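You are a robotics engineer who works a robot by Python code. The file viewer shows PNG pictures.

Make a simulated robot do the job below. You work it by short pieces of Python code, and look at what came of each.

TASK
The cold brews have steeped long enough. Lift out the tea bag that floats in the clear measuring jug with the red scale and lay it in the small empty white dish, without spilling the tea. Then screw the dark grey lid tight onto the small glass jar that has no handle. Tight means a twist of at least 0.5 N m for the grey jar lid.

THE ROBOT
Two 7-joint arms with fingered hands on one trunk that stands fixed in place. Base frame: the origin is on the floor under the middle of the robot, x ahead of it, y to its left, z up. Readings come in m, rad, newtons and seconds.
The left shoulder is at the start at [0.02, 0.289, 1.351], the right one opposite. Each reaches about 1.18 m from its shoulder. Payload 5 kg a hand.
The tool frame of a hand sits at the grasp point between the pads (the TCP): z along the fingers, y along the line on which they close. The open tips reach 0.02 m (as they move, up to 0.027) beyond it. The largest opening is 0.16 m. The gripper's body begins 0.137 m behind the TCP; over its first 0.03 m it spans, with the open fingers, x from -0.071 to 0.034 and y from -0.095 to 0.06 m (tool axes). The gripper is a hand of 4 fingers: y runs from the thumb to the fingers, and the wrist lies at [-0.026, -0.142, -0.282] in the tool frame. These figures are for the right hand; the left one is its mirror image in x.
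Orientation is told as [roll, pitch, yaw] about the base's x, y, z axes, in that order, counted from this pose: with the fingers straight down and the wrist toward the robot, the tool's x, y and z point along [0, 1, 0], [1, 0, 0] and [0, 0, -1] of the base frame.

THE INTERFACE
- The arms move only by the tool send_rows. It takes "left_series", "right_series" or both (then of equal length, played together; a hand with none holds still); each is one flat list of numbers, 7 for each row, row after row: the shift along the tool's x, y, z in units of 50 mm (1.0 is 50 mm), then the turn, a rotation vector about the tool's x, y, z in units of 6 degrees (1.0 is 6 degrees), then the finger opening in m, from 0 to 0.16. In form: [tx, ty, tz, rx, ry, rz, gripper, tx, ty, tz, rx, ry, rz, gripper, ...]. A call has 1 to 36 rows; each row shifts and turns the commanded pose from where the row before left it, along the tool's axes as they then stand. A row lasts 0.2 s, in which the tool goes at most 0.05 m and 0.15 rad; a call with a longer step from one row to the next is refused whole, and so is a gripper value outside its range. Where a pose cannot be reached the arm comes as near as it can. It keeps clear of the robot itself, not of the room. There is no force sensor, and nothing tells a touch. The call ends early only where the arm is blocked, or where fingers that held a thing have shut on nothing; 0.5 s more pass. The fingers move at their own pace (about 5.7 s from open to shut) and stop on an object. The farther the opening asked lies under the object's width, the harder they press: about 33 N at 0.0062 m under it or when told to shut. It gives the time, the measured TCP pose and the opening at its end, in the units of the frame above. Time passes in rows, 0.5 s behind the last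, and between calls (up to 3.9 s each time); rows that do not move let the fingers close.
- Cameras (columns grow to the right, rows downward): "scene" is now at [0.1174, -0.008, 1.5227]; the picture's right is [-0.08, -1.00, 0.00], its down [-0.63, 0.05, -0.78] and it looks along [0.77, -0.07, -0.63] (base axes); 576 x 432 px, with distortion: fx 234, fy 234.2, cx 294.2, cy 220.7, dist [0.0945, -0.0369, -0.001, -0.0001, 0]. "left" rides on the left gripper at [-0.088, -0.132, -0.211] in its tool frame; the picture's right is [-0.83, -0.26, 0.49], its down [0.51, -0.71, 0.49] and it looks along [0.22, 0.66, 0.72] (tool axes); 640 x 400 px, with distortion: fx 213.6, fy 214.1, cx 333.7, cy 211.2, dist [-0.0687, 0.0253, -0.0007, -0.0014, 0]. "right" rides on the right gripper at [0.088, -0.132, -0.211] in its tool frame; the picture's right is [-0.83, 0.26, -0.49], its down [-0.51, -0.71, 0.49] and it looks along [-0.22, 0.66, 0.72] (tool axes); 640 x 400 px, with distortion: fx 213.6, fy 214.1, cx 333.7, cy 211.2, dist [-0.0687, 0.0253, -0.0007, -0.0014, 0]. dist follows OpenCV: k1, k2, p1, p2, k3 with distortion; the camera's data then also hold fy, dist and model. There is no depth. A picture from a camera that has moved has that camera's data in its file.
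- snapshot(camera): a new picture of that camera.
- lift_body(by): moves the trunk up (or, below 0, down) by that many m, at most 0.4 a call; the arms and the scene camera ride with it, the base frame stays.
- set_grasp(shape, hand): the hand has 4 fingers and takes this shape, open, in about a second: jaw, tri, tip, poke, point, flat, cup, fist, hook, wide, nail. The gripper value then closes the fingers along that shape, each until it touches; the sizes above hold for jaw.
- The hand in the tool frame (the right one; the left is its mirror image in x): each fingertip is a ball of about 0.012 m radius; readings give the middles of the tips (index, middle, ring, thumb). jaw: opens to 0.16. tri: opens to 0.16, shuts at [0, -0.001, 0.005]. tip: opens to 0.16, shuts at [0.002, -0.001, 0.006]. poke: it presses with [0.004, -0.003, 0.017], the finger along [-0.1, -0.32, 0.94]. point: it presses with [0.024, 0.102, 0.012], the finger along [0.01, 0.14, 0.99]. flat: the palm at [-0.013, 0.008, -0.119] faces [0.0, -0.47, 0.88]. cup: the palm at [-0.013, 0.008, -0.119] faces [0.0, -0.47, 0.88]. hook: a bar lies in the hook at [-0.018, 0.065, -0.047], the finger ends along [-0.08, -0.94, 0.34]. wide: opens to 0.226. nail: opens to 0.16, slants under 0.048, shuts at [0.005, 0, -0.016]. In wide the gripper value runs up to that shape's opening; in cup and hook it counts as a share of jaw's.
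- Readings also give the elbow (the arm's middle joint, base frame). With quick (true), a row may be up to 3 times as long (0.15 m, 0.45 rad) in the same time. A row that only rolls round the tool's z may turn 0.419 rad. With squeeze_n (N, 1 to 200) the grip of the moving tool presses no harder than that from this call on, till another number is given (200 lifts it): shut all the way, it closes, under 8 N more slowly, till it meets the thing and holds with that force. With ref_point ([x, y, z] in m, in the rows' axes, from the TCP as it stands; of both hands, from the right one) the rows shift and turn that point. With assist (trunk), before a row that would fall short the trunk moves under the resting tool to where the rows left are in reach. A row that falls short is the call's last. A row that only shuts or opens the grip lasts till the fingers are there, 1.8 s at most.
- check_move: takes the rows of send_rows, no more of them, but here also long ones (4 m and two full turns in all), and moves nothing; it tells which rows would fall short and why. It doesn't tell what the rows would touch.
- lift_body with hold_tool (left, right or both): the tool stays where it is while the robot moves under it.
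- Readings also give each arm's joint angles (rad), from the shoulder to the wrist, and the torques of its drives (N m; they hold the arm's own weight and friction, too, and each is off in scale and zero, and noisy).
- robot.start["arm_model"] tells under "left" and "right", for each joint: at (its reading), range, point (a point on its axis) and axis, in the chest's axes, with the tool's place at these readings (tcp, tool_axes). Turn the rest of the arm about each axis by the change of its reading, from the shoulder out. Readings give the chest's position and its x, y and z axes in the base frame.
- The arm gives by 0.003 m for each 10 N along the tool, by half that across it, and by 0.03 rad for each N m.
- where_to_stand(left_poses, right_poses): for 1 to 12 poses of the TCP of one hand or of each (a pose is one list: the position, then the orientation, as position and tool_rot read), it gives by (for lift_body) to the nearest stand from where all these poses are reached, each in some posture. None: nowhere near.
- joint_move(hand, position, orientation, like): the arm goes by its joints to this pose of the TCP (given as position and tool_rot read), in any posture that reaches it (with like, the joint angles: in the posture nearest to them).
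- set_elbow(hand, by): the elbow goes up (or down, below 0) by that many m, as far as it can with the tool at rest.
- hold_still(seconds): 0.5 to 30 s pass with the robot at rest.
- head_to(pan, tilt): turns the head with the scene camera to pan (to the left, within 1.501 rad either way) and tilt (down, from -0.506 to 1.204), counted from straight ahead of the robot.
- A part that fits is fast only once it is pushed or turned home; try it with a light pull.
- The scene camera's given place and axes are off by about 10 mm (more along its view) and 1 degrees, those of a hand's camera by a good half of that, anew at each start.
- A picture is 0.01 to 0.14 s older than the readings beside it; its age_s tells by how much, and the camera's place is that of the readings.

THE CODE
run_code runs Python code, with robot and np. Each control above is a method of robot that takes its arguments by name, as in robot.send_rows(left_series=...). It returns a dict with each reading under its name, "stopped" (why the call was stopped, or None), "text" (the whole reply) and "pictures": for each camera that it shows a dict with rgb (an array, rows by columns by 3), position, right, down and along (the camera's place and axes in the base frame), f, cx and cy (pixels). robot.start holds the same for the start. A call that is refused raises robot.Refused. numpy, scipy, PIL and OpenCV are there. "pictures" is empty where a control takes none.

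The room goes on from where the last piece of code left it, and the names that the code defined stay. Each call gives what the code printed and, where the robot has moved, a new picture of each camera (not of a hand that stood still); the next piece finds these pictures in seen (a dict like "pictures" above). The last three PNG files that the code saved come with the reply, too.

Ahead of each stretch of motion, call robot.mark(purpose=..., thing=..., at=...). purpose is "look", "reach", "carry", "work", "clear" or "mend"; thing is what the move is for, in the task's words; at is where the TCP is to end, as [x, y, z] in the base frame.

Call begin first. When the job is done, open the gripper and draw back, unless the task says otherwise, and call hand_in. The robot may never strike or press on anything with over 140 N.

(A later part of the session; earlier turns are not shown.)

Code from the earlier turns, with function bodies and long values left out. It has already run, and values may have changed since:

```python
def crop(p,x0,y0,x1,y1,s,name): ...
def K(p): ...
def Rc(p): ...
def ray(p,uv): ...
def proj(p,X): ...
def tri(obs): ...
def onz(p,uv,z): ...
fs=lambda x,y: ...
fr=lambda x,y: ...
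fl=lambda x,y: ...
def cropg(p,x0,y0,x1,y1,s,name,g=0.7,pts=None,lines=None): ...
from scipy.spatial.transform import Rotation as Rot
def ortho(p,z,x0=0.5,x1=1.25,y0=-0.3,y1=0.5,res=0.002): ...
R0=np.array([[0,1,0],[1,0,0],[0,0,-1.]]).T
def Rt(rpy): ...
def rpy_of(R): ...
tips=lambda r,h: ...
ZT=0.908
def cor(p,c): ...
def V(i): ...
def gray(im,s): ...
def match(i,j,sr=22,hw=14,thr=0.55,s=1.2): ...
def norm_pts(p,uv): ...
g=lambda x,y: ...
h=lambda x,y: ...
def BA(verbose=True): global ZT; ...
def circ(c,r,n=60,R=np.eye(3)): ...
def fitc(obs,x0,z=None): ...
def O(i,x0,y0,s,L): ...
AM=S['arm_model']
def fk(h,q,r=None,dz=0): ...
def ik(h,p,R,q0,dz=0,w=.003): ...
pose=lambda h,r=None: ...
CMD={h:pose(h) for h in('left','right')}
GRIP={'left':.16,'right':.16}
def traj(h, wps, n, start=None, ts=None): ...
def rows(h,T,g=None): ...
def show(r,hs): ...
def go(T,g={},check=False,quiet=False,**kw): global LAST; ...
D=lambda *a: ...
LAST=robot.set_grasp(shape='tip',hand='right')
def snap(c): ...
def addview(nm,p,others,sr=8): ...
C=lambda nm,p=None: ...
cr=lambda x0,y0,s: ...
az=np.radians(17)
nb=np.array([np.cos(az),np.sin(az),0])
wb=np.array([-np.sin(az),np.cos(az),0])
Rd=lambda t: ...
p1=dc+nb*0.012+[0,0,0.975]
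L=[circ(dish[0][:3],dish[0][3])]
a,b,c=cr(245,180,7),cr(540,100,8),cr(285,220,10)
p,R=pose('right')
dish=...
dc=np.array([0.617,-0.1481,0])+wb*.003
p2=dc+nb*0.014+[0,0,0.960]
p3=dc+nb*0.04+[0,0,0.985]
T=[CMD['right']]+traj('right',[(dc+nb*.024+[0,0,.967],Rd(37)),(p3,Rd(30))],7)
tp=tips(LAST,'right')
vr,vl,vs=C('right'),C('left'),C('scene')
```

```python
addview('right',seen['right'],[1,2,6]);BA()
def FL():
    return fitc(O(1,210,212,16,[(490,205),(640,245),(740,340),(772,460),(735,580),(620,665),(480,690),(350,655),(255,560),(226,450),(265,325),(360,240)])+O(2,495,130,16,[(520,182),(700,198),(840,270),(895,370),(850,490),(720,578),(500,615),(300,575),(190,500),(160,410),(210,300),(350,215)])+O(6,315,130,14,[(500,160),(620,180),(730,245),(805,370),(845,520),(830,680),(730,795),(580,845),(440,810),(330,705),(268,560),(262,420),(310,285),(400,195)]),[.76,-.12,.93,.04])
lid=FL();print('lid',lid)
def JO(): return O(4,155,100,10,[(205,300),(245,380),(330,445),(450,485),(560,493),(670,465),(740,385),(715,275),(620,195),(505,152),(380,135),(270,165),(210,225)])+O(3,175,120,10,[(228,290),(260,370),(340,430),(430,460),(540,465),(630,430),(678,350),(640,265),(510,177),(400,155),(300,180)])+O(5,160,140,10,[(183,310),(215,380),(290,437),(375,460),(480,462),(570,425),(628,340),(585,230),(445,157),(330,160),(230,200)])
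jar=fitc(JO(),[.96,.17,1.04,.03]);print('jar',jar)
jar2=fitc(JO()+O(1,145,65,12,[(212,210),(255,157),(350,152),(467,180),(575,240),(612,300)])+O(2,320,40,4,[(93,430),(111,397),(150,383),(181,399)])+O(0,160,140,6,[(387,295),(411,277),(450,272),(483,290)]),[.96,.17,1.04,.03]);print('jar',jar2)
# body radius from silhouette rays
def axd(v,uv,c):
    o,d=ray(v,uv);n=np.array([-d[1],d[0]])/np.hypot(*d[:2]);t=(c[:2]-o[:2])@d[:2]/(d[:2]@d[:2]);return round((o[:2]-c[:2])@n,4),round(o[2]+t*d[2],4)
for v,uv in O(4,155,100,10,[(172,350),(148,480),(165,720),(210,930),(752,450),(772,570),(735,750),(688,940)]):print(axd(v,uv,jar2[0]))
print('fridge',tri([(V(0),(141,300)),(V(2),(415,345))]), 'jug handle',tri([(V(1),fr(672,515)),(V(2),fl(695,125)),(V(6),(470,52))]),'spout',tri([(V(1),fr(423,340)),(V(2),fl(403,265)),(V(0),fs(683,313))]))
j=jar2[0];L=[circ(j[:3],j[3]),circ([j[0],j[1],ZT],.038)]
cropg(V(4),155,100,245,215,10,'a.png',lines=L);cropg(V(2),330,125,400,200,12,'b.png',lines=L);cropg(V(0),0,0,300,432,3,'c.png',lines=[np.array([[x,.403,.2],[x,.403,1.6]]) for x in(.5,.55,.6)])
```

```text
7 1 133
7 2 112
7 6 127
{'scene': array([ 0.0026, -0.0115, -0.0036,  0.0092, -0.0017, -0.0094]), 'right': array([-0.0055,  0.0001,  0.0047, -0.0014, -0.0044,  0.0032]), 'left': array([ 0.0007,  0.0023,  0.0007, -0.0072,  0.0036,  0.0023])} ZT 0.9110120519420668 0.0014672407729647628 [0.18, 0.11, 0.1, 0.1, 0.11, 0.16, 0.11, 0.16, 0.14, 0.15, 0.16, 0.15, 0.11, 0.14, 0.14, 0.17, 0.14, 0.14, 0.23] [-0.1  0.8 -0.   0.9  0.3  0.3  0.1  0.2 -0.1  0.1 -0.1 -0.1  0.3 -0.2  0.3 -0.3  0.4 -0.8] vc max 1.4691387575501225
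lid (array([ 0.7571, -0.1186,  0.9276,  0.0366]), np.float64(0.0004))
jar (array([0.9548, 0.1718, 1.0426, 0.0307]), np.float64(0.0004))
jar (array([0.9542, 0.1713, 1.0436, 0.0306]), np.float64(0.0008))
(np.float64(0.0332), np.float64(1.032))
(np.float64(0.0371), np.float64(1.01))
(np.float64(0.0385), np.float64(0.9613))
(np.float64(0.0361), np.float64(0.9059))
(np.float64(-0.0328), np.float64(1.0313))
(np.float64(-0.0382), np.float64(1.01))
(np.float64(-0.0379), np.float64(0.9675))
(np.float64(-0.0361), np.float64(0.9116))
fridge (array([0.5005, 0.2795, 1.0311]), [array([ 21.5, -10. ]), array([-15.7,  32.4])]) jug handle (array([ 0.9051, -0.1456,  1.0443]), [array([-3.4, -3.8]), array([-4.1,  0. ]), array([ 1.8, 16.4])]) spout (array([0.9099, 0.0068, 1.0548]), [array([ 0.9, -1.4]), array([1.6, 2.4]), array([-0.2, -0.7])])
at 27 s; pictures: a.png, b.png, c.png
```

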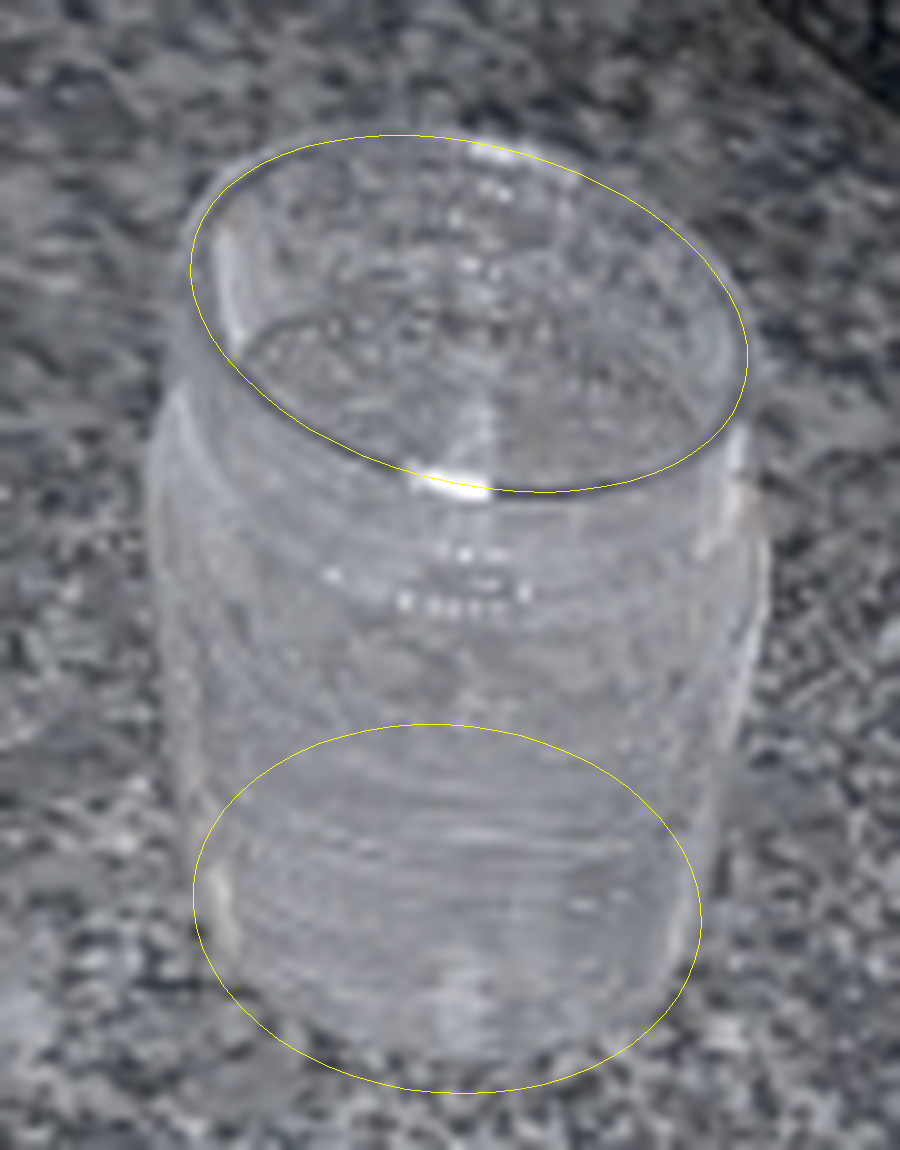

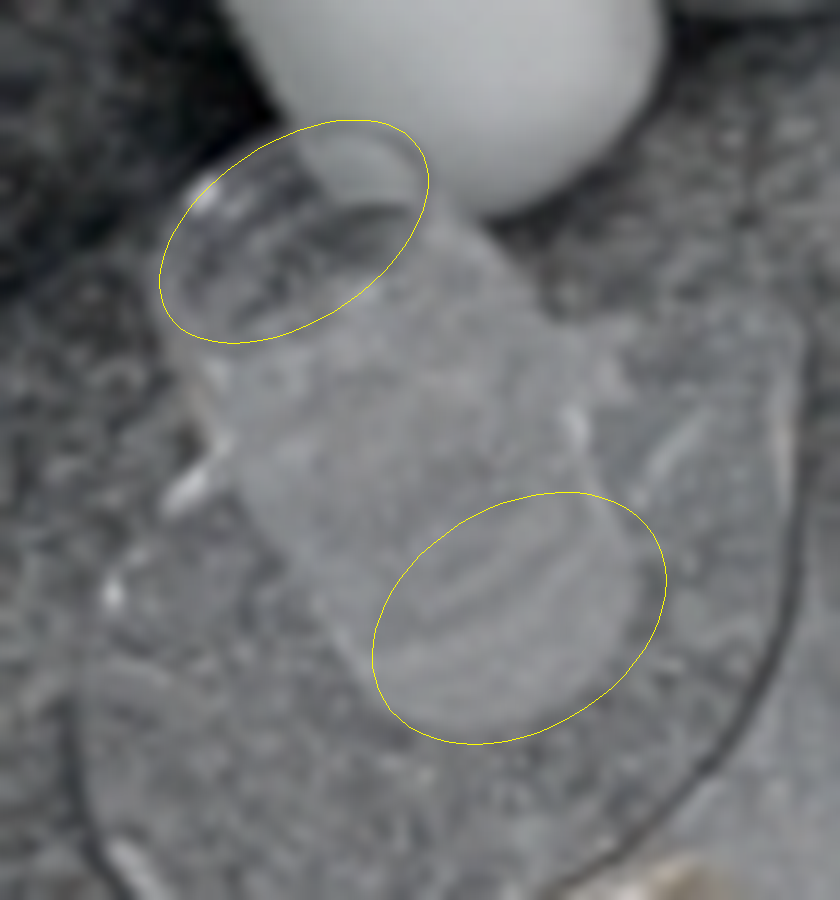

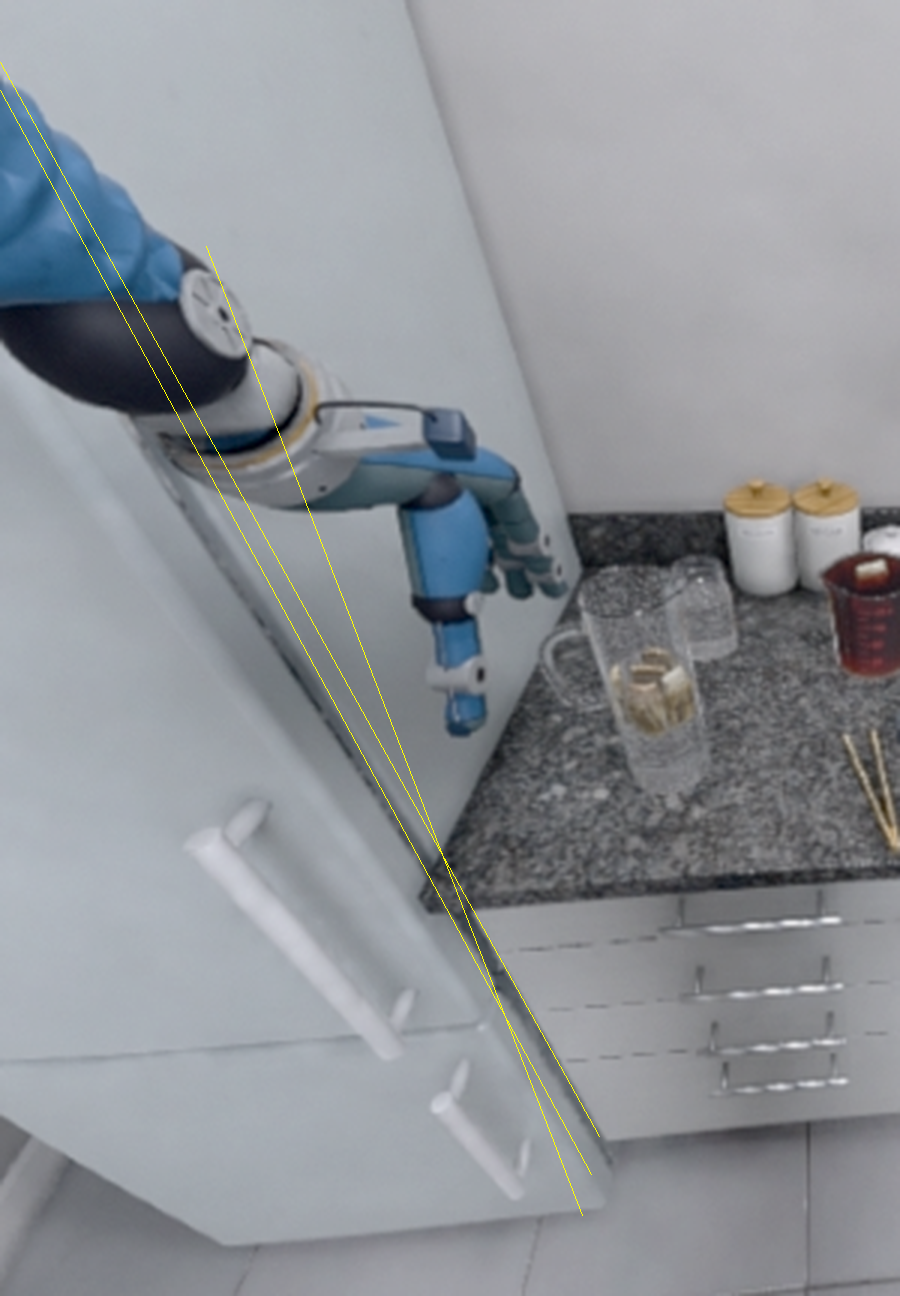

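```python
JAR=np.array([0.9545,0.1715,1.0432])
def hand_sph(h,g,ring=True):
    y=g/2+.012;s=[(0,-y,.005,.014),(0,-y*.85-.003,-.022,.018),(0,-y*.55-.02,-.062,.024),(0,-.055,-.105,.04),(0,-.04,-.14,.04)]
    for x in(.013,-.018,-.05):
        if x>-.04 or ring: s+=[(x,y,.006,.013),(x,y*.8+.022,-.015,.014),(x,y*.55+.04,-.05,.017)]
        else: s+=[(x,.045,-.055,.018),(x,.012,-.05,.015)]
        s+=[(x,y*.25+.037,-.085,.018),(x,.032,-.12,.024)]
    s+=[(-.02,0,-.15,.055),(-.02,-.05,-.18,.055),(.088,-.132,-.211,.025),(.05,-.12,-.225,.03)]
    s+=[(-.026,-.142+.6*t,-.282+.8*t,.058) for t in(0,.05,.1)]
    s=np.array(s)
    if h=='left':s[:,0]*=-1
    return s
def body(h,p,R,g,q=None,ring=True):
    s=hand_sph(h,g,ring);o=np.c_[p+s[:,:3]@R.T,s[:,3]]
    if q is not None:
        _,_,P,_=fk(h,q)
        o=np.vstack([o]+[[*(P[5]+(P[4]-P[5])*t),.065] for t in np.linspace(.2,1.4,7)]+[[*(P[1]+(P[3]-P[1])*t),.08] for t in np.linspace(.3,1,5)])
    return o
CYL={'jug':(.911,-.06,.06,1.057),'spout':(.91,-.003,.013,1.057),'jugh':(.905,-.145,.02,1.05),'pit':(.718,.189,.05,1.163),'pits':(.732,.145,.013,1.163),'pith':(.722,.265,.028,1.12),'can1':(1.125,.1,.052,1.085),'can2':(1.13,-.003,.052,1.085)}
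def clear(B,jar=False):
    d={}
    cy=dict(CYL)
    if jar:cy['jar']=(JAR[0],JAR[1],.039,JAR[2])
    for k,(x,y,r,z) in cy.items():
        a=np.hypot(B[:,0]-x,B[:,1]-y)-r;b=B[:,2]-z
        d[k]=(np.where((a>0)&(b>0),np.hypot(a,b),np.maximum(a,b))-B[:,3]).min()
    a=.5-B[:,0];b=.403-B[:,1];d['fridge']=(np.where((a>0)&(b>0),np.hypot(a,b),np.maximum(a,b))-B[:,3]).min()
    d['top']=(B[:,2]-ZT-B[:,3]).min()
    return sorted([(round(float(v),3),k) for k,v in d.items()])[:3]
def bb(A,B): return round(float((np.linalg.norm(A[:,None,:3]-B[None,:,:3],axis=2)-A[:,None,3]-B[None,:,3]).min()),3)
def Rside(az,el,spin=0):
    az,el=np.radians([az,el]);z=np.array([np.cos(az)*np.cos(el),np.sin(az)*np.cos(el),np.sin(el)]);y=np.array([np.sin(az),-np.cos(az),0])
    return np.array([np.cross(y,z),y,z]).T@Rot.from_euler('z',spin,degrees=True).as_matrix()
def sim(h,T,q):
    Q=[];E=[]
    for p,R in T:
        q,e=ik(h,p,R,q);Q.append(q);E.append(e)
    return np.array(Q),max(E)
qR=np.array(LAST['right_joint angles']);qL=np.array(LAST['left_joint angles'])
pick=(np.array([.757,-.1186,.931]),D(0,0,-15));qp=sim('right',traj('right',[pick],4),qR)[0][-1];print(qp,clear(body('right',*pick,.1,qp,False)))
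for az in(45,55,65,75):
  for el in(-10,-20,-30):
    R=Rside(az,el);p=np.array([JAR[0],JAR[1],.972])-R[:,2]*.005
    Q,e=sim('right',traj('right',[(p,R)],8,start=pick),qp)
    B=body('right',p,R,.11,Q[-1],False)
    print(az,el,Q[-1].round(2),round(e,4),clear(B),[bb(body('right',p,R,.077,Q[-1],False),body('left',JAR+[0,0,.003],D(0,0,y),.095,None,False)) for y in(-40,0,25,50)])
for y in range(-60,71,10):
    p,R=JAR+[0,0,.004],D(0,0,y);Q,e=sim('left',traj('left',[(p,D(0,0,0)),(p+1e-4,R)],8),qL);print(y,Q[-1].round(2),round(e,4),clear(body('left',p,R,.1,Q[-1],False)))
```

```text
[ 2.1635 -0.2694  0.1436  1.6555 -1.8141 -0.3129  2.3112] [(0.001, 'top'), (0.025, 'jug'), (0.039, 'jugh')]
45 -10 [ 1.36 -0.07  1.29  0.89 -2.84 -0.8   2.98] 0.1014 [(-0.016, 'pits'), (-0.011, 'pit'), (0.004, 'top')] [0.026, 0.025, 0.026, 0.034]
45 -20 [ 1.38 -0.07  1.25  0.93 -2.84 -0.86  2.98] 0.0543 [(-0.031, 'pits'), (-0.024, 'pit'), (0.017, 'top')] [0.023, 0.013, 0.013, 0.024]
45 -30 [ 1.39 -0.07  1.2   0.97 -2.84 -0.91  2.98] 0.0068 [(-0.026, 'pit'), (-0.024, 'pits'), (0.025, 'spout')] [0.015, 0.002, 0.0, 0.012]
55 -10 [ 1.38  0.01  1.26  0.91 -2.84 -0.56  2.98] 0.0976 [(-0.003, 'spout'), (-0.002, 'jug'), (0.004, 'top')] [0.025, 0.028, 0.024, 0.032]
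55 -20 [ 1.41  0.    1.19  0.96 -2.84 -0.64  2.98] 0.0541 [(-0.002, 'spout'), (0.0, 'jug'), (0.004, 'pits')] [0.018, 0.017, 0.012, 0.02]
55 -30 [ 1.44 -0.    1.12  1.   -2.84 -0.69  2.98] 0.0098 [(-0.002, 'pits'), (-0.0, 'pit'), (0.0, 'spout')] [0.009, 0.005, -0.002, 0.009]
65 -10 [ 0.75 -0.1   2.55  0.83 -2.84 -0.09  1.49] 0.0081 [(-0.029, 'spout'), (-0.022, 'jug'), (0.004, 'top')] [0.024, 0.031, 0.024, 0.028]
65 -20 [ 0.78 -0.09  2.55  0.91 -2.84 -0.33  1.42] 0.0138 [(-0.027, 'spout'), (-0.019, 'jug'), (0.017, 'top')] [0.014, 0.022, 0.012, 0.014]
65 -30 [ 1.25  0.1   1.54  0.96 -2.84 -0.48  2.43] 0.0122 [(-0.021, 'spout'), (-0.013, 'jug'), (0.026, 'pits')] [0.005, 0.011, 0.0, 0.003]
75 -10 [ 0.97  0.03  2.01  0.69 -2.83  0.1   2.03] 0.0002 [(-0.044, 'spout'), (-0.034, 'jug'), (0.004, 'top')] [0.022, 0.029, 0.026, 0.025]
75 -20 [ 1.08  0.1   1.81  0.81 -2.84 -0.1   2.16] 0.0002 [(-0.04, 'spout'), (-0.031, 'jug'), (0.017, 'top')] [0.013, 0.025, 0.015, 0.012]
75 -30 [ 1.33  0.1   1.33  0.87 -2.84 -0.2   2.57] 0.0001 [(-0.032, 'spout'), (-0.023, 'jug'), (0.03, 'top')] [0.005, 0.018, 0.003, -0.001]
-60 [ 1.61  0.06  0.5   0.16  0.09 -1.13 -1.18] 0.0154 [(0.023, 'fridge'), (0.051, 'can1'), (0.087, 'pit')]
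-50 [ 1.66  0.07  0.48  0.27  0.05 -1.02 -1.01] 0.0002 [(0.018, 'fridge'), (0.044, 'can1'), (0.078, 'pit')]
-40 [ 1.81  0.12  0.42  0.61  0.02 -0.75 -0.82] 0.0 [(-0.0, 'fridge'), (0.041, 'can1'), (0.074, 'pit')]
-30 [ 1.89  0.1   0.34  0.77 -0.   -0.59 -0.6 ] 0.0 [(0.01, 'fridge'), (0.042, 'can1'), (0.076, 'pit')]
-20 [ 1.95  0.03  0.22  0.87  0.01 -0.48 -0.37] 0.0 [(0.036, 'fridge'), (0.043, 'can1'), (0.082, 'pit')]
-10 [ 1.99 -0.06  0.08  0.93  0.04 -0.42 -0.14] 0.0 [(0.042, 'can1'), (0.072, 'fridge'), (0.083, 'pit')]
0 [ 2.   -0.17 -0.08  0.95  0.1  -0.41  0.09] 0.0 [(0.045, 'can1'), (0.078, 'pit'), (0.104, 'pits')]
10 [ 1.99 -0.27 -0.22  0.95  0.13 -0.45  0.33] 0.0 [(0.051, 'can1'), (0.075, 'pit'), (0.097, 'pits')]
20 [ 1.96 -0.35 -0.35  0.91  0.15 -0.53  0.56] 0.0 [(0.06, 'can1'), (0.076, 'pit'), (0.094, 'pits')]
30 [ 1.92 -0.38 -0.39  0.84  0.03 -0.65  0.84] 0.0 [(0.071, 'can1'), (0.079, 'pit'), (0.094, 'pits')]
40 [ 1.87 -0.38 -0.39  0.72 -0.08 -0.81  1.08] 0.0 [(0.083, 'can1'), (0.086, 'pit'), (0.098, 'pits')]
50 [ 1.78 -0.37 -0.45  0.53 -0.1  -1.01  1.25] 0.0001 [(0.094, 'pit'), (0.096, 'can1'), (0.1, 'spout')]
60 [ 1.62 -0.31 -0.51  0.17 -0.12 -1.3   1.39] 0.0047 [(0.095, 'spout'), (0.104, 'jug'), (0.105, 'pit')]
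70 [ 1.61 -0.31 -0.52  0.16 -0.12 -1.37  1.55] 0.0211 [(0.092, 'spout'), (0.101, 'jug'), (0.114, 'can1')]
at 27 s; pictures: none, as the robot has not moved
```

```python
def fkq(h,q):  # quick fk
    return fk(h,q)
def dls(h,p,R,q,it=6,lam=.02):
    lo,hi=np.array(AM[h]['range']).T;q=np.array(q,float)
    for _ in range(it):
        a,b,P,AX=fk(h,q);e=np.r_[p-a,.3*Rot.from_matrix(R@b.T).as_rotvec()]
        J=np.vstack([np.cross(AX,a-P).T,.3*AX.T]);w=np.ones(7)
        for k in range(2):
            Jw=J*w;dq=w*(Jw.T@np.linalg.solve(Jw@Jw.T+lam**2*np.eye(6),e));w=np.where((q+dq<lo+.02)|(q+dq>hi-.02),0,w)
        q=np.clip(q+dq,lo+.02,hi-.02)
    return q,np.linalg.norm(e)
def sim(h,T,q):
    Q=[];E=[]
    for p,R in T:
        q,e=dls(h,p,R,q);Q.append(q);E.append(e)
    return np.array(Q),max(E)
def clear(B,jar=False,n=3):
    d={};f=lambda a,b:(np.where((a>0)&(b>0),np.hypot(a,b),np.maximum(a,b))-B[:,3])
    zc=lambda a,b:np.clip(B[:,2],a,b)
    cy={'jug':(.911,-.06,.046+.0135*(zc(ZT,1.057)-ZT)/.146,1.057),'jugh':(.905,-.145,.02,1.05),'pit':(.718,.189,.047,1.163),'pith':(.722,.265,.028,1.12),'can1':(1.125,.1,.052,1.085),'can2':(1.13,-.003,.052,1.085),'dish':(.617,-.148,.041,.935)}
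    if jar:cy['jar']=(JAR[0],JAR[1],np.where(B[:,2]>1.025,.034,.0385),JAR[2])
    for k,(x,y,r,z) in cy.items(): d[k]=f(np.hypot(B[:,0]-x,B[:,1]-y)-r,B[:,2]-z)
    for k,c,r in(('spout',(.91,-.005,1.047),.014),('pits',(.731,.146,1.15),.015)):d[k]=np.linalg.norm(B[:,:3]-c,axis=1)-r-B[:,3]
    d['fridge']=f(.5-B[:,0],.403-B[:,1]);d['top']=f(.565-B[:,0],B[:,2]-ZT)
    return sorted([(round(float(v.min()),3),k,int(v.argmin())) for k,v in d.items()])[:n]
for yaw in(-10,0,10):
    pick=(np.array([.757,-.1186,.931]),D(0,0,yaw));qp=sim('right',traj('right',[pick],12),qR)[0][-1];print(yaw,qp.round(2),clear(body('right',*pick,.1,qp,False)))
for az in(48,52,56,60):
  for el in(-12,-18,-24):
    R=Rside(az,el);p=np.array([JAR[0],JAR[1],.978])-R[:,2]*.006
    q,e=dls('right',p,R,[1.5,-.2,.3,1,0,.3,1],it=60)
    B=body('right',p,R,.10,q,False)
    print(az,el,q.round(2),round(e,4),clear(B,n=4),[bb(body('right',p,R,.077,q,False),body('left',JAR+[0,0,.003],D(0,0,y),.095,None,False)) for y in(-25,0,25,50)])
```

```text
-10 [ 2.16 -0.24  0.15  1.67 -1.99 -0.29  2.39] [(0.001, 'top', 0), (0.029, 'jug', 7), (0.034, 'dish', 0)]
0 [ 2.17 -0.38 -0.04  1.68 -0.17  0.16  0.55] [(0.001, 'top', 0), (0.023, 'jug', 7), (0.028, 'dish', 0)]
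10 [ 2.16 -0.23  0.04  1.68 -0.29  0.19  0.37] [(0.001, 'top', 0), (0.02, 'jug', 7), (0.026, 'dish', 0)]
48 -12 [ 1.57 -0.36  0.28  0.95  0.29  0.86  1.01] 0.0 [(0.002, 'pit', 21), (0.011, 'pits', 21), (0.013, 'top', 15), (0.022, 'jug', 19)] [0.024, 0.018, 0.018, 0.031]
48 -18 [ 1.58 -0.24  0.53  1.    0.26  0.83  0.7 ] 0.0 [(-0.011, 'pits', 21), (-0.007, 'pit', 21), (0.02, 'top', 15), (0.021, 'jug', 19)] [0.021, 0.011, 0.012, 0.025]
48 -24 [ 1.62 -0.24  0.56  1.02  0.39  0.77  0.53] 0.0 [(-0.022, 'pits', 21), (-0.014, 'pit', 21), (0.02, 'spout', 19), (0.021, 'jug', 19)] [0.019, 0.004, 0.005, 0.019]
52 -12 [ 1.56 -0.29  0.35  0.96  0.12  0.83  1.02] 0.0 [(0.012, 'jug', 19), (0.013, 'top', 15), (0.018, 'pit', 21), (0.022, 'pits', 21)] [0.022, 0.019, 0.017, 0.029]
52 -18 [ 1.64 -0.35  0.25  1.01  0.27  0.74  0.99] 0.0 [(0.001, 'pits', 21), (0.009, 'pit', 21), (0.011, 'jug', 19), (0.016, 'spout', 19)] [0.019, 0.013, 0.01, 0.022]
52 -24 [ 1.63 -0.21  0.54  1.03  0.29  0.71  0.59] 0.0 [(-0.011, 'pits', 21), (-0.0, 'pit', 21), (0.01, 'spout', 19), (0.012, 'jug', 19)] [0.017, 0.006, 0.004, 0.016]
56 -12 [ 1.54 -0.22  0.43  0.95 -0.04  0.79  1.03] 0.0 [(0.002, 'jug', 19), (0.013, 'top', 15), (0.016, 'spout', 19), (0.034, 'pit', 21)] [0.02, 0.021, 0.016, 0.026]
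56 -18 [ 1.63 -0.28  0.32  1.    0.1   0.71  1.  ] 0.0 [(0.002, 'jug', 19), (0.006, 'spout', 19), (0.015, 'pits', 21), (0.02, 'top', 15)] [0.018, 0.015, 0.01, 0.019]
56 -24 [ 1.7  -0.35  0.21  1.03  0.24  0.61  0.98] 0.0 [(0.0, 'spout', 19), (0.002, 'pits', 21), (0.003, 'jug', 19), (0.014, 'pit', 21)] [0.016, 0.008, 0.003, 0.013]
60 -12 [ 1.52 -0.16  0.51  0.94 -0.21  0.73  1.04] 0.0 [(-0.006, 'jug', 19), (0.008, 'spout', 19), (0.013, 'top', 15), (0.048, 'pits', 21)] [0.019, 0.023, 0.016, 0.024]
60 -18 [ 1.6  -0.21  0.4   0.99 -0.06  0.67  1.01] 0.0 [(-0.007, 'jug', 19), (-0.002, 'spout', 19), (0.02, 'top', 15), (0.03, 'pits', 21)] [0.017, 0.017, 0.009, 0.017]
60 -24 [ 1.68 -0.28  0.29  1.02  0.07  0.58  0.98] 0.0 [(-0.009, 'spout', 19), (-0.005, 'jug', 19), (0.017, 'pits', 21), (0.028, 'top', 15)] [0.015, 0.01, 0.002, 0.01]
at 27 s; pictures: none, as the robot has not moved
```

```python
opp=lambda R:np.array([-R[:,1],-R[:,0],-R[:,2]]).T
pick=(np.array([.757,-.1186,.931]),D(0,0,8));qp=sim('right',traj('right',[pick],12),qR)[0][-1]
for H in([.72,-.03,1.2],[.8,-.02,1.22]):
 for az,el,sp in((90,0,0),(90,20,0),(90,20,25),(90,20,-25),(80,30,-25),(100,20,-30),(100,0,-30),(100,35,-45),(90,40,-20)):
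    H=np.array(H);R=Rside(az,el,sp);RL=opp(R)
    T=traj('right',[([.73,-.11,1.03],D(10,-5,8)),(H,R)],20,start=pick);Q,e=sim('right',T,qp)
    TL=traj('left',[(H+R[:,2]*.07,RL),(H+R[:,2]*.012,RL)],20);QL,eL=sim('left',TL,qL)
    print(H,az,el,sp,'R',Q[-1].round(2),round(e,3),round(np.degrees(Rot.from_matrix(R@pick[1].T).magnitude())),round(np.degrees(Rot.from_matrix(R@Rside(53,-12).T).magnitude())),min(clear(body('right',*t,.077,q,False),n=1) for t,q in zip(T[5:],Q[5:])))
    print('          L',QL[-1].round(2),round(eL,3),round(np.degrees(Rot.from_matrix(RL@R0.T).magnitude())),min(clear(body('left',*t,.12,q,False),n=1) for t,q in zip(TL[4:],QL[4:])),clear(body('left',*TL[-1],.1,QL[-1],False),n=1))
print(clear(body('left',*CMD['left'],.16,qL,True)))
```

```text
[ 0.72 -0.03  1.2 ] 90 0 0 R [ 0.94  0.86  2.    1.82 -0.8  -0.06  0.4 ] 0.0 90 39 [(0.053, 'jug', 6)]
          L [ 2.27  0.11  0.19  1.52  0.91 -0.96  0.99] 0.0 120 [(-0.045, 'pit', 11)] [(-0.016, 'pit', 19)]
[ 0.72 -0.03  1.2 ] 90 20 0 R [ 0.48  0.54  2.53  1.7  -0.63 -0.29  0.05] 0.0 110 49 [(0.053, 'jug', 6)]
          L [ 2.41 -0.16  0.02  1.48  0.83 -1.02  1.21] 0.0 109 [(-0.018, 'pit', 10)] [(0.038, 'pits', 9)]
[ 0.72 -0.03  1.2 ] 90 20 25 R [ 0.89  0.83  1.99  1.77 -0.12 -0.15  0.22] 0.0 113 55 [(0.053, 'jug', 6)]
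          L [ 2.27 -0.23 -0.12  1.22  0.87 -1.43  1.61] 0.0 128 [(-0.018, 'pit', 5)] [(0.037, 'pit', 9)]
[ 0.72 -0.03  1.2 ] 90 20 -25 R [ 1.29  0.67  1.22  1.54 -1.71  1.07  1.35] 0.0 111 53 [(0.054, 'jug', 6)]
          L [ 2.46  0.04  0.23  1.69  0.79 -0.55  0.78] 0.0 93 [(-0.011, 'pit', 10)] [(0.026, 'pit', 18)]
[ 0.72 -0.03  1.2 ] 80 30 -25 R [ 1.34  0.53  1.03  1.55 -1.39  1.41  1.17] 0.0 120 53 [(0.005, 'dish', 23)]
          L [ 2.46 -0.11  0.13  1.54  0.66 -0.75  0.81] 0.0 80 [(0.006, 'pit', 10)] [(0.036, 'pits', 17)]
[ 0.72 -0.03  1.2 ] 100 20 -30 R [ 0.56  0.39  2.54  1.35 -0.17 -0.77 -0.79] 0.0 113 62 [(0.031, 'top', 27)]
          L [ 2.5   0.1   0.32  1.84  0.86 -0.26  0.75] 0.0 96 [(-0.012, 'pit', 10)] [(0.035, 'pit', 19)]
[ 0.72 -0.03  1.2 ] 100 0 -30 R [ 0.68  0.55  2.47  1.47 -0.48 -0.66 -0.56] 0.0 94 59 [(0.053, 'jug', 6)]
          L [ 2.1   0.62  0.77  1.9   0.84 -0.02  0.4 ] 0.0 109 [(-0.068, 'fridge', 27)] [(-0.041, 'fridge', 29)]
[ 0.72 -0.03  1.2 ] 100 35 -45 R [ 1.19  0.38  1.19  1.1  -1.75  1.56  1.47] 0.0 130 72 [(-0.028, 'top', 23)]
          L [ 2.6  -0.09  0.27  1.85  0.76 -0.2   0.73] 0.0 76 [(0.017, 'pit', 5)] [(0.045, 'pit', 17)]
[ 0.72 -0.03  1.2 ] 90 40 -20 R [ 1.11  0.53  1.35  1.42 -1.69  1.26  1.52] 0.0 130 63 [(-0.027, 'dish', 23)]
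          L [ 2.56 -0.37 -0.    1.55  0.71 -0.82  1.1 ] 0.0 84 [(0.016, 'pits', 10)] [(0.054, 'pits', 12)]
[ 0.8  -0.02  1.22] 90 0 0 R [ 1.06  0.73  1.97  1.58 -0.62 -0.17  0.25] 0.0 90 39 [(0.053, 'jug', 6)]
          L [ 2.15  0.07  0.16  1.19  0.86 -1.13  1.14] 0.0 120 [(-0.035, 'fridge', 26)] [(0.01, 'pit', 19)]
[ 0.8  -0.02  1.22] 90 20 0 R [ 0.67  0.47  2.46  1.47 -0.53 -0.35 -0.  ] 0.0 110 49 [(0.053, 'jug', 6)]
          L [ 2.25 -0.15 -0.04  1.13  0.76 -1.18  1.34] 0.0 109 [(0.024, 'pit', 10)] [(0.048, 'pits', 17)]
[ 0.8  -0.02  1.22] 90 20 25 R [ 1.07  0.72  1.89  1.54 -0.05 -0.24  0.23] 0.0 113 55 [(0.052, 'jug', 6)]
          L [ 2.06 -0.16 -0.13  0.76  0.8  -1.6   1.8 ] 0.0 128 [(0.008, 'pit', 10)] [(0.062, 'pits', 13)]
[ 0.8  -0.02  1.22] 90 20 -25 R [ 1.28  0.56  1.32  1.29 -1.8   1.    1.53] 0.0 111 53 [(0.053, 'jug', 6)]
          L [ 2.35 -0.02  0.15  1.4   0.74 -0.74  0.89] 0.0 93 [(0.003, 'fridge', 26)] [(0.042, 'pits', 18)]
[ 0.8  -0.02  1.22] 80 30 -25 R [ 1.35  0.45  1.09  1.32 -1.39  1.31  1.31] 0.0 120 53 [(0.016, 'dish', 23)]
          L [ 2.32 -0.12  0.07  1.21  0.61 -0.92  0.91] 0.0 80 [(0.025, 'fridge', 26)] [(0.067, 'pits', 17)]
[ 0.8  -0.02  1.22] 100 20 -30 R [ 0.74  0.28  2.54  1.06 -0.21 -0.87 -0.74] 0.0 113 62 [(0.053, 'jug', 6)]
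          L [ 2.43  0.    0.21  1.58  0.82 -0.47  0.86] 0.0 96 [(0.001, 'fridge', 27)] [(0.036, 'pits', 18)]
[ 0.8  -0.02  1.22] 100 0 -30 R [ 0.86  0.44  2.41  1.18 -0.45 -0.76 -0.58] 0.0 94 59 [(0.053, 'jug', 6)]
          L [ 2.17  0.42  0.57  1.65  0.9  -0.28  0.5 ] 0.0 109 [(-0.079, 'fridge', 28)] [(-0.052, 'fridge', 30)]
[ 0.8  -0.02  1.22] 100 35 -45 R [ 1.18  0.21  1.25  0.72 -1.76  1.52  1.7 ] 0.0 130 72 [(-0.008, 'top', 23)]
          L [ 2.51 -0.16  0.15  1.59  0.71 -0.38  0.8 ] 0.0 76 [(0.023, 'fridge', 26)] [(0.062, 'pits', 17)]
[ 0.8  -0.02  1.22] 90 40 -20 R [ 1.13  0.42  1.44  1.16 -1.74  1.18  1.69] 0.0 130 63 [(-0.001, 'dish', 23)]
          L [ 2.39 -0.34 -0.1   1.24  0.64 -0.97  1.19] 0.0 84 [(0.035, 'pit', 5)] [(0.07, 'pits', 17)]
[(0.01, 'pit', 5), (0.023, 'pith', 5), (0.048, 'fridge', 26)]
at 27 s; pictures: none, as the robot has not moved
```

```python
robot.mark(purpose='reach',thing='dark grey lid',at=[.757,-.1186,.932])
r=go({'right':traj('right',[([.712,-.125,.985],D(0,0,8))],10)},{'right':.10})
LAST=robot.set_grasp(shape='tri',hand='right');GRIP['right']=.16;show(LAST,['right'])
r=go({'right':traj('right',[([.752,-.1186,.962],D(0,0,8))],10)},{'right':.10})
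vr=C('right');tp=tips(LAST,'right');l_=lid[0]
cropg(vr,230,150,430,350,6,'a.png',pts=tp,lines=[circ(l_[:3],l_[3])]);cropg(C('left'),420,40,640,230,5,'b.png',pts=tp,lines=[circ(l_[:3],l_[3])])
```

```text
right [ 0.7131 -0.126   0.9852] [-0.1 -0.1  8.3] open 0.0963 err mm [ 1.1 -1.   0.2] rot err [-0.0008 -0.0011  0.0044]
  q [2.344, -0.257, 0.061, 1.881, -0.253, 0.218, 0.396] tau [44.54, 8.3, -2.34, -15.02, 0.39, 4.47, -0.06] elbow [0.3484, -0.1731, 1.6291]
  tips [[-0.0003, 0.0619, 0.0067], [-0.015, -0.0046, -0.0738], [-0.0447, -0.0106, -0.0861], [-0.0005, -0.0628, 0.0047]]
t 29.1 stopped None chest [0.0106, 0.0012, 1.35]
right [ 0.7131 -0.1257  0.9853] [-0.1  0.1  8.3] open 0.148 err mm [ 1.1 -0.7  0.3] rot err [-0.0011  0.0008  0.0044]
  q [2.344, -0.255, 0.061, 1.881, -0.253, 0.216, 0.396] tau [44.85, 8.39, -4.37, -15.07, 0.46, 4.81, 0.14] elbow [0.3526, -0.1743, 1.6299]
  tips [[0.0148, 0.0908, 0.0063], [-0.0172, 0.0835, 0.0064], [-0.0447, -0.0106, -0.0861], [0.0003, -0.0926, 0.0028]]
t 30.0 stopped None chest [0.0106, 0.0013, 1.35]
right [ 0.7507 -0.1204  0.9634] [-0.2 -0.1  8.1] open 0.1008 err mm [-1.3 -1.8  1.4] rot err [-0.0027 -0.0024  0.0014]
  q [2.253, -0.253, 0.045, 1.751, -0.255, 0.175, 0.389] tau [48.51, 7.93, -2.72, -16.79, 0.31, 4.44, -0.16] elbow [0.3764, -0.1756, 1.5972]
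  tips [[0.0147, 0.0621, 0.0061], [-0.0154, 0.0617, 0.006], [-0.0456, -0.0106, -0.087], [0.0004, -0.0639, 0.0048]]
t 32.6 stopped None chest [0.0108, 0.0014, 1.35]
at 33 s; pictures: scene, right, a.png, b.png
```

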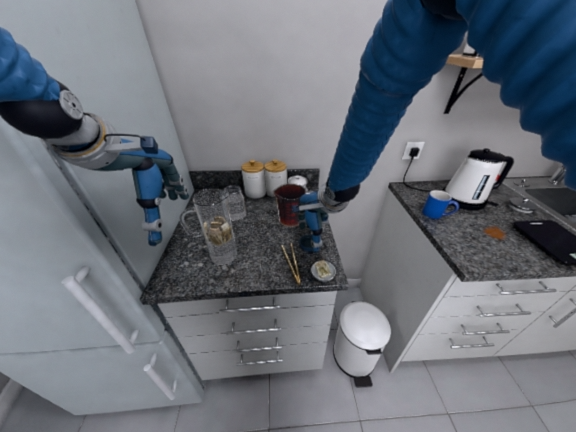

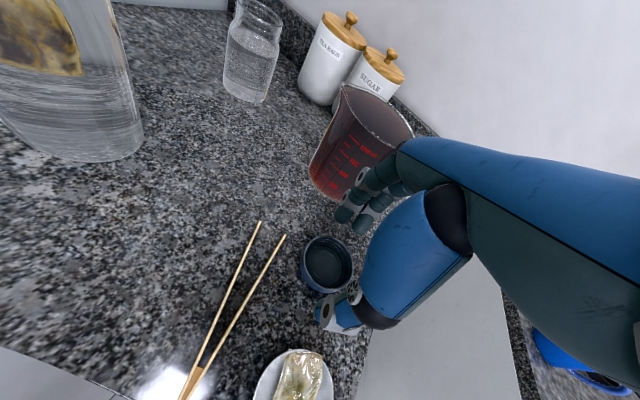

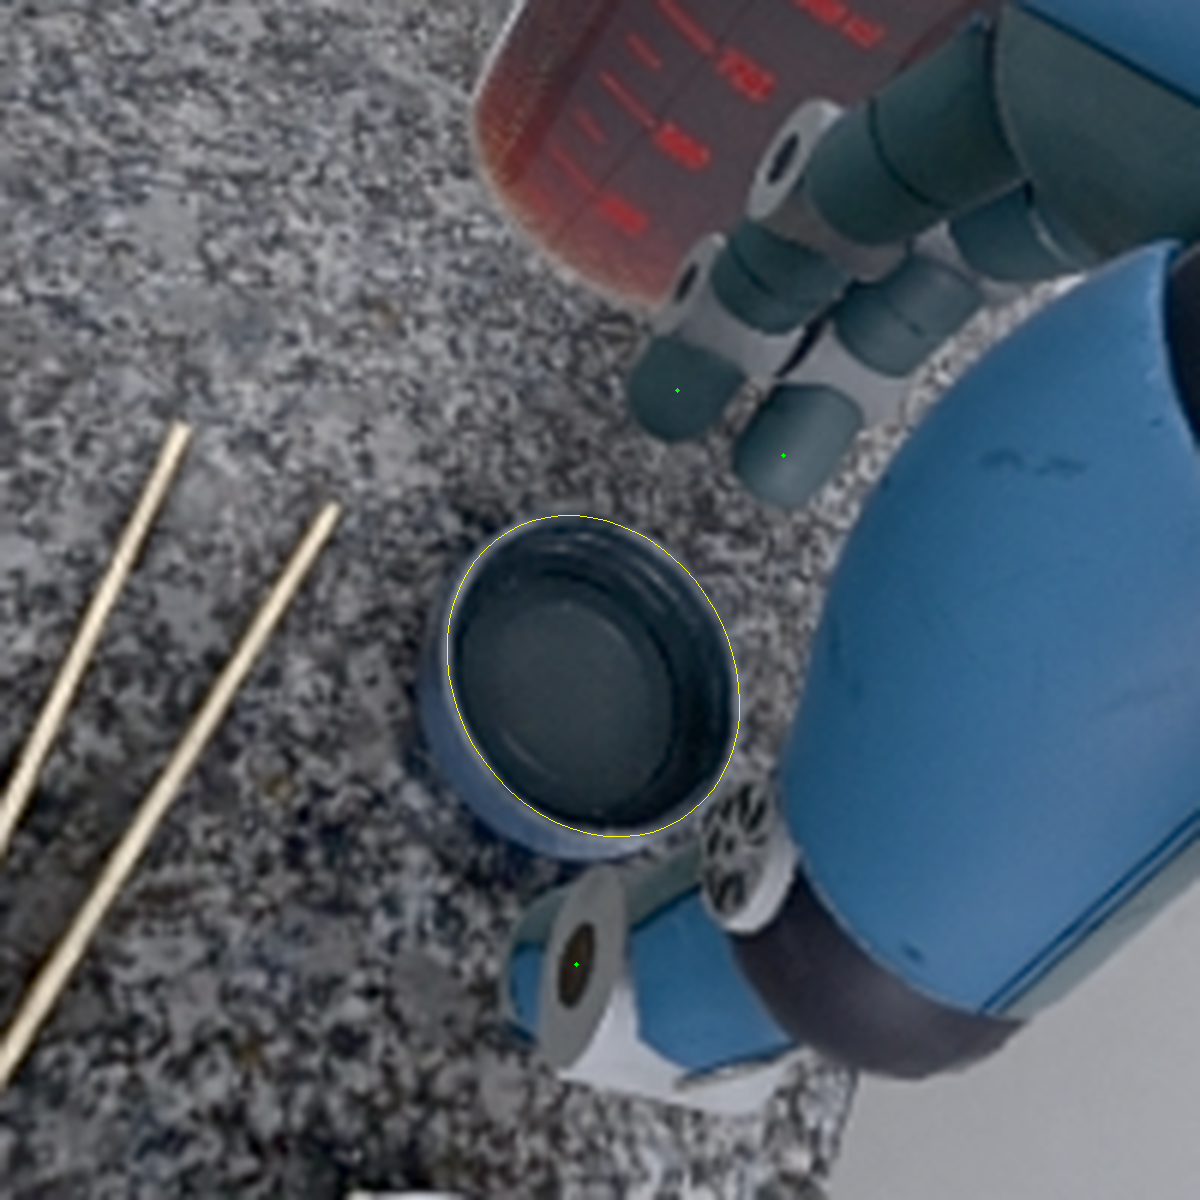

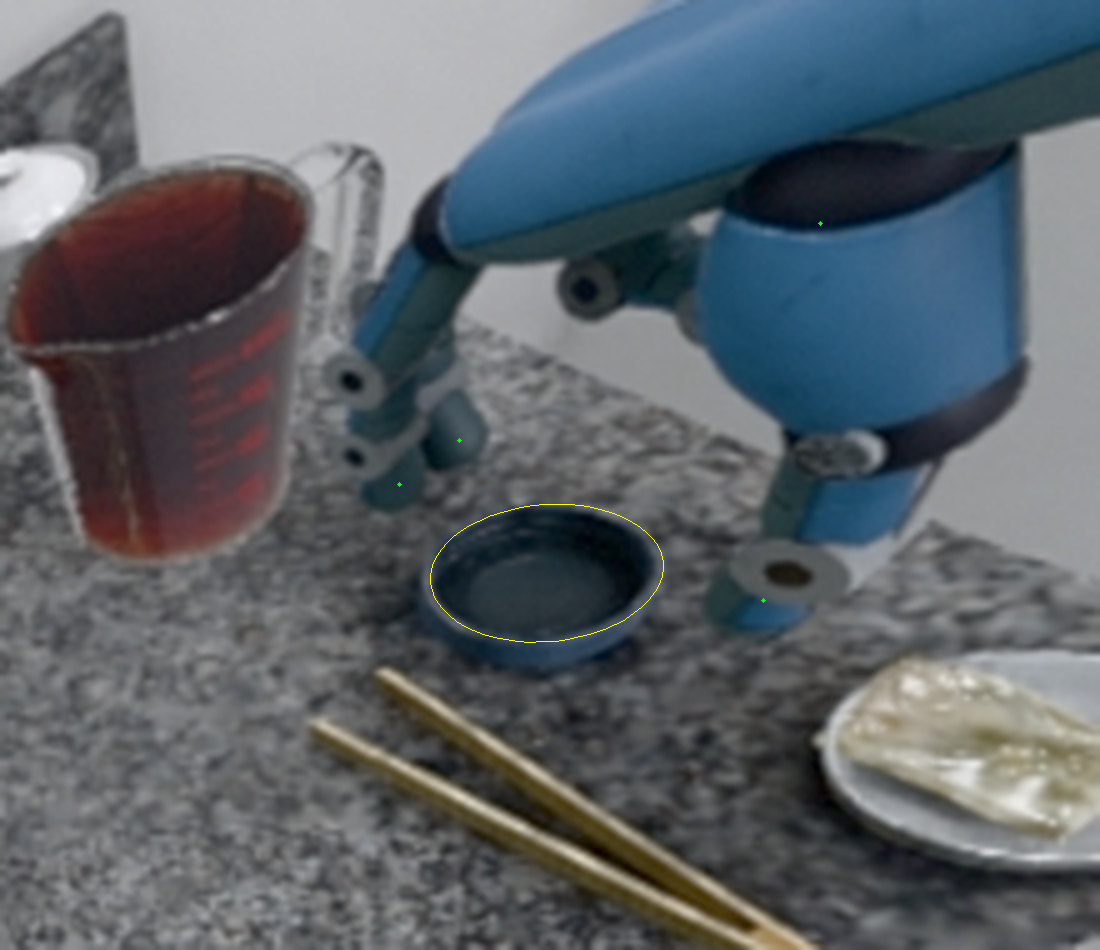

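```python
P8=seen['right']
T=traj('right',[([.7578,-.1176,.9282],D(0,0,8))],6)
r=go({'right':T+[T[-1]]*2},{'right':[.096]*6+[0,0]},squeeze_n=12)
vr=C('right');tp=tips(LAST,'right');print(tp)
cropg(vr,250,170,410,330,7,'a.png',pts=tp,lines=[circ(l_[:3],l_[3])]);cropg(C('left'),470,90,610,200,8,'b.png',pts=tp,lines=[circ(l_[:3],l_[3])])
```

```text
right [ 0.7575 -0.1198  0.9301] [-0.1 -0.1  8.2] open 0.0653 err mm [-0.3 -2.2  1.9] rot err [-0.0017 -0.0023  0.0034]
  q [2.18, -0.267, 0.024, 1.703, -0.241, 0.199, 0.387] tau [46.94, 5.96, -2.2, -14.54, 0.15, 4.13, -0.07] elbow [0.3958, -0.172, 1.5713]
  tips [[0.015, 0.0433, 0.0057], [-0.0151, 0.0419, 0.0062], [-0.0451, -0.0092, -0.1003], [0.0002, -0.05, 0.0051]]
t 36.5 stopped None chest [0.0107, 0.0015, 1.35]
[[ 0.7982 -0.0988  0.9245]
 [ 0.8011 -0.1288  0.924 ]
 [ 0.7546 -0.1656  1.0305]
 [ 0.708  -0.1267  0.9249]]
at 37 s; pictures: scene, right, a.png, b.png
```

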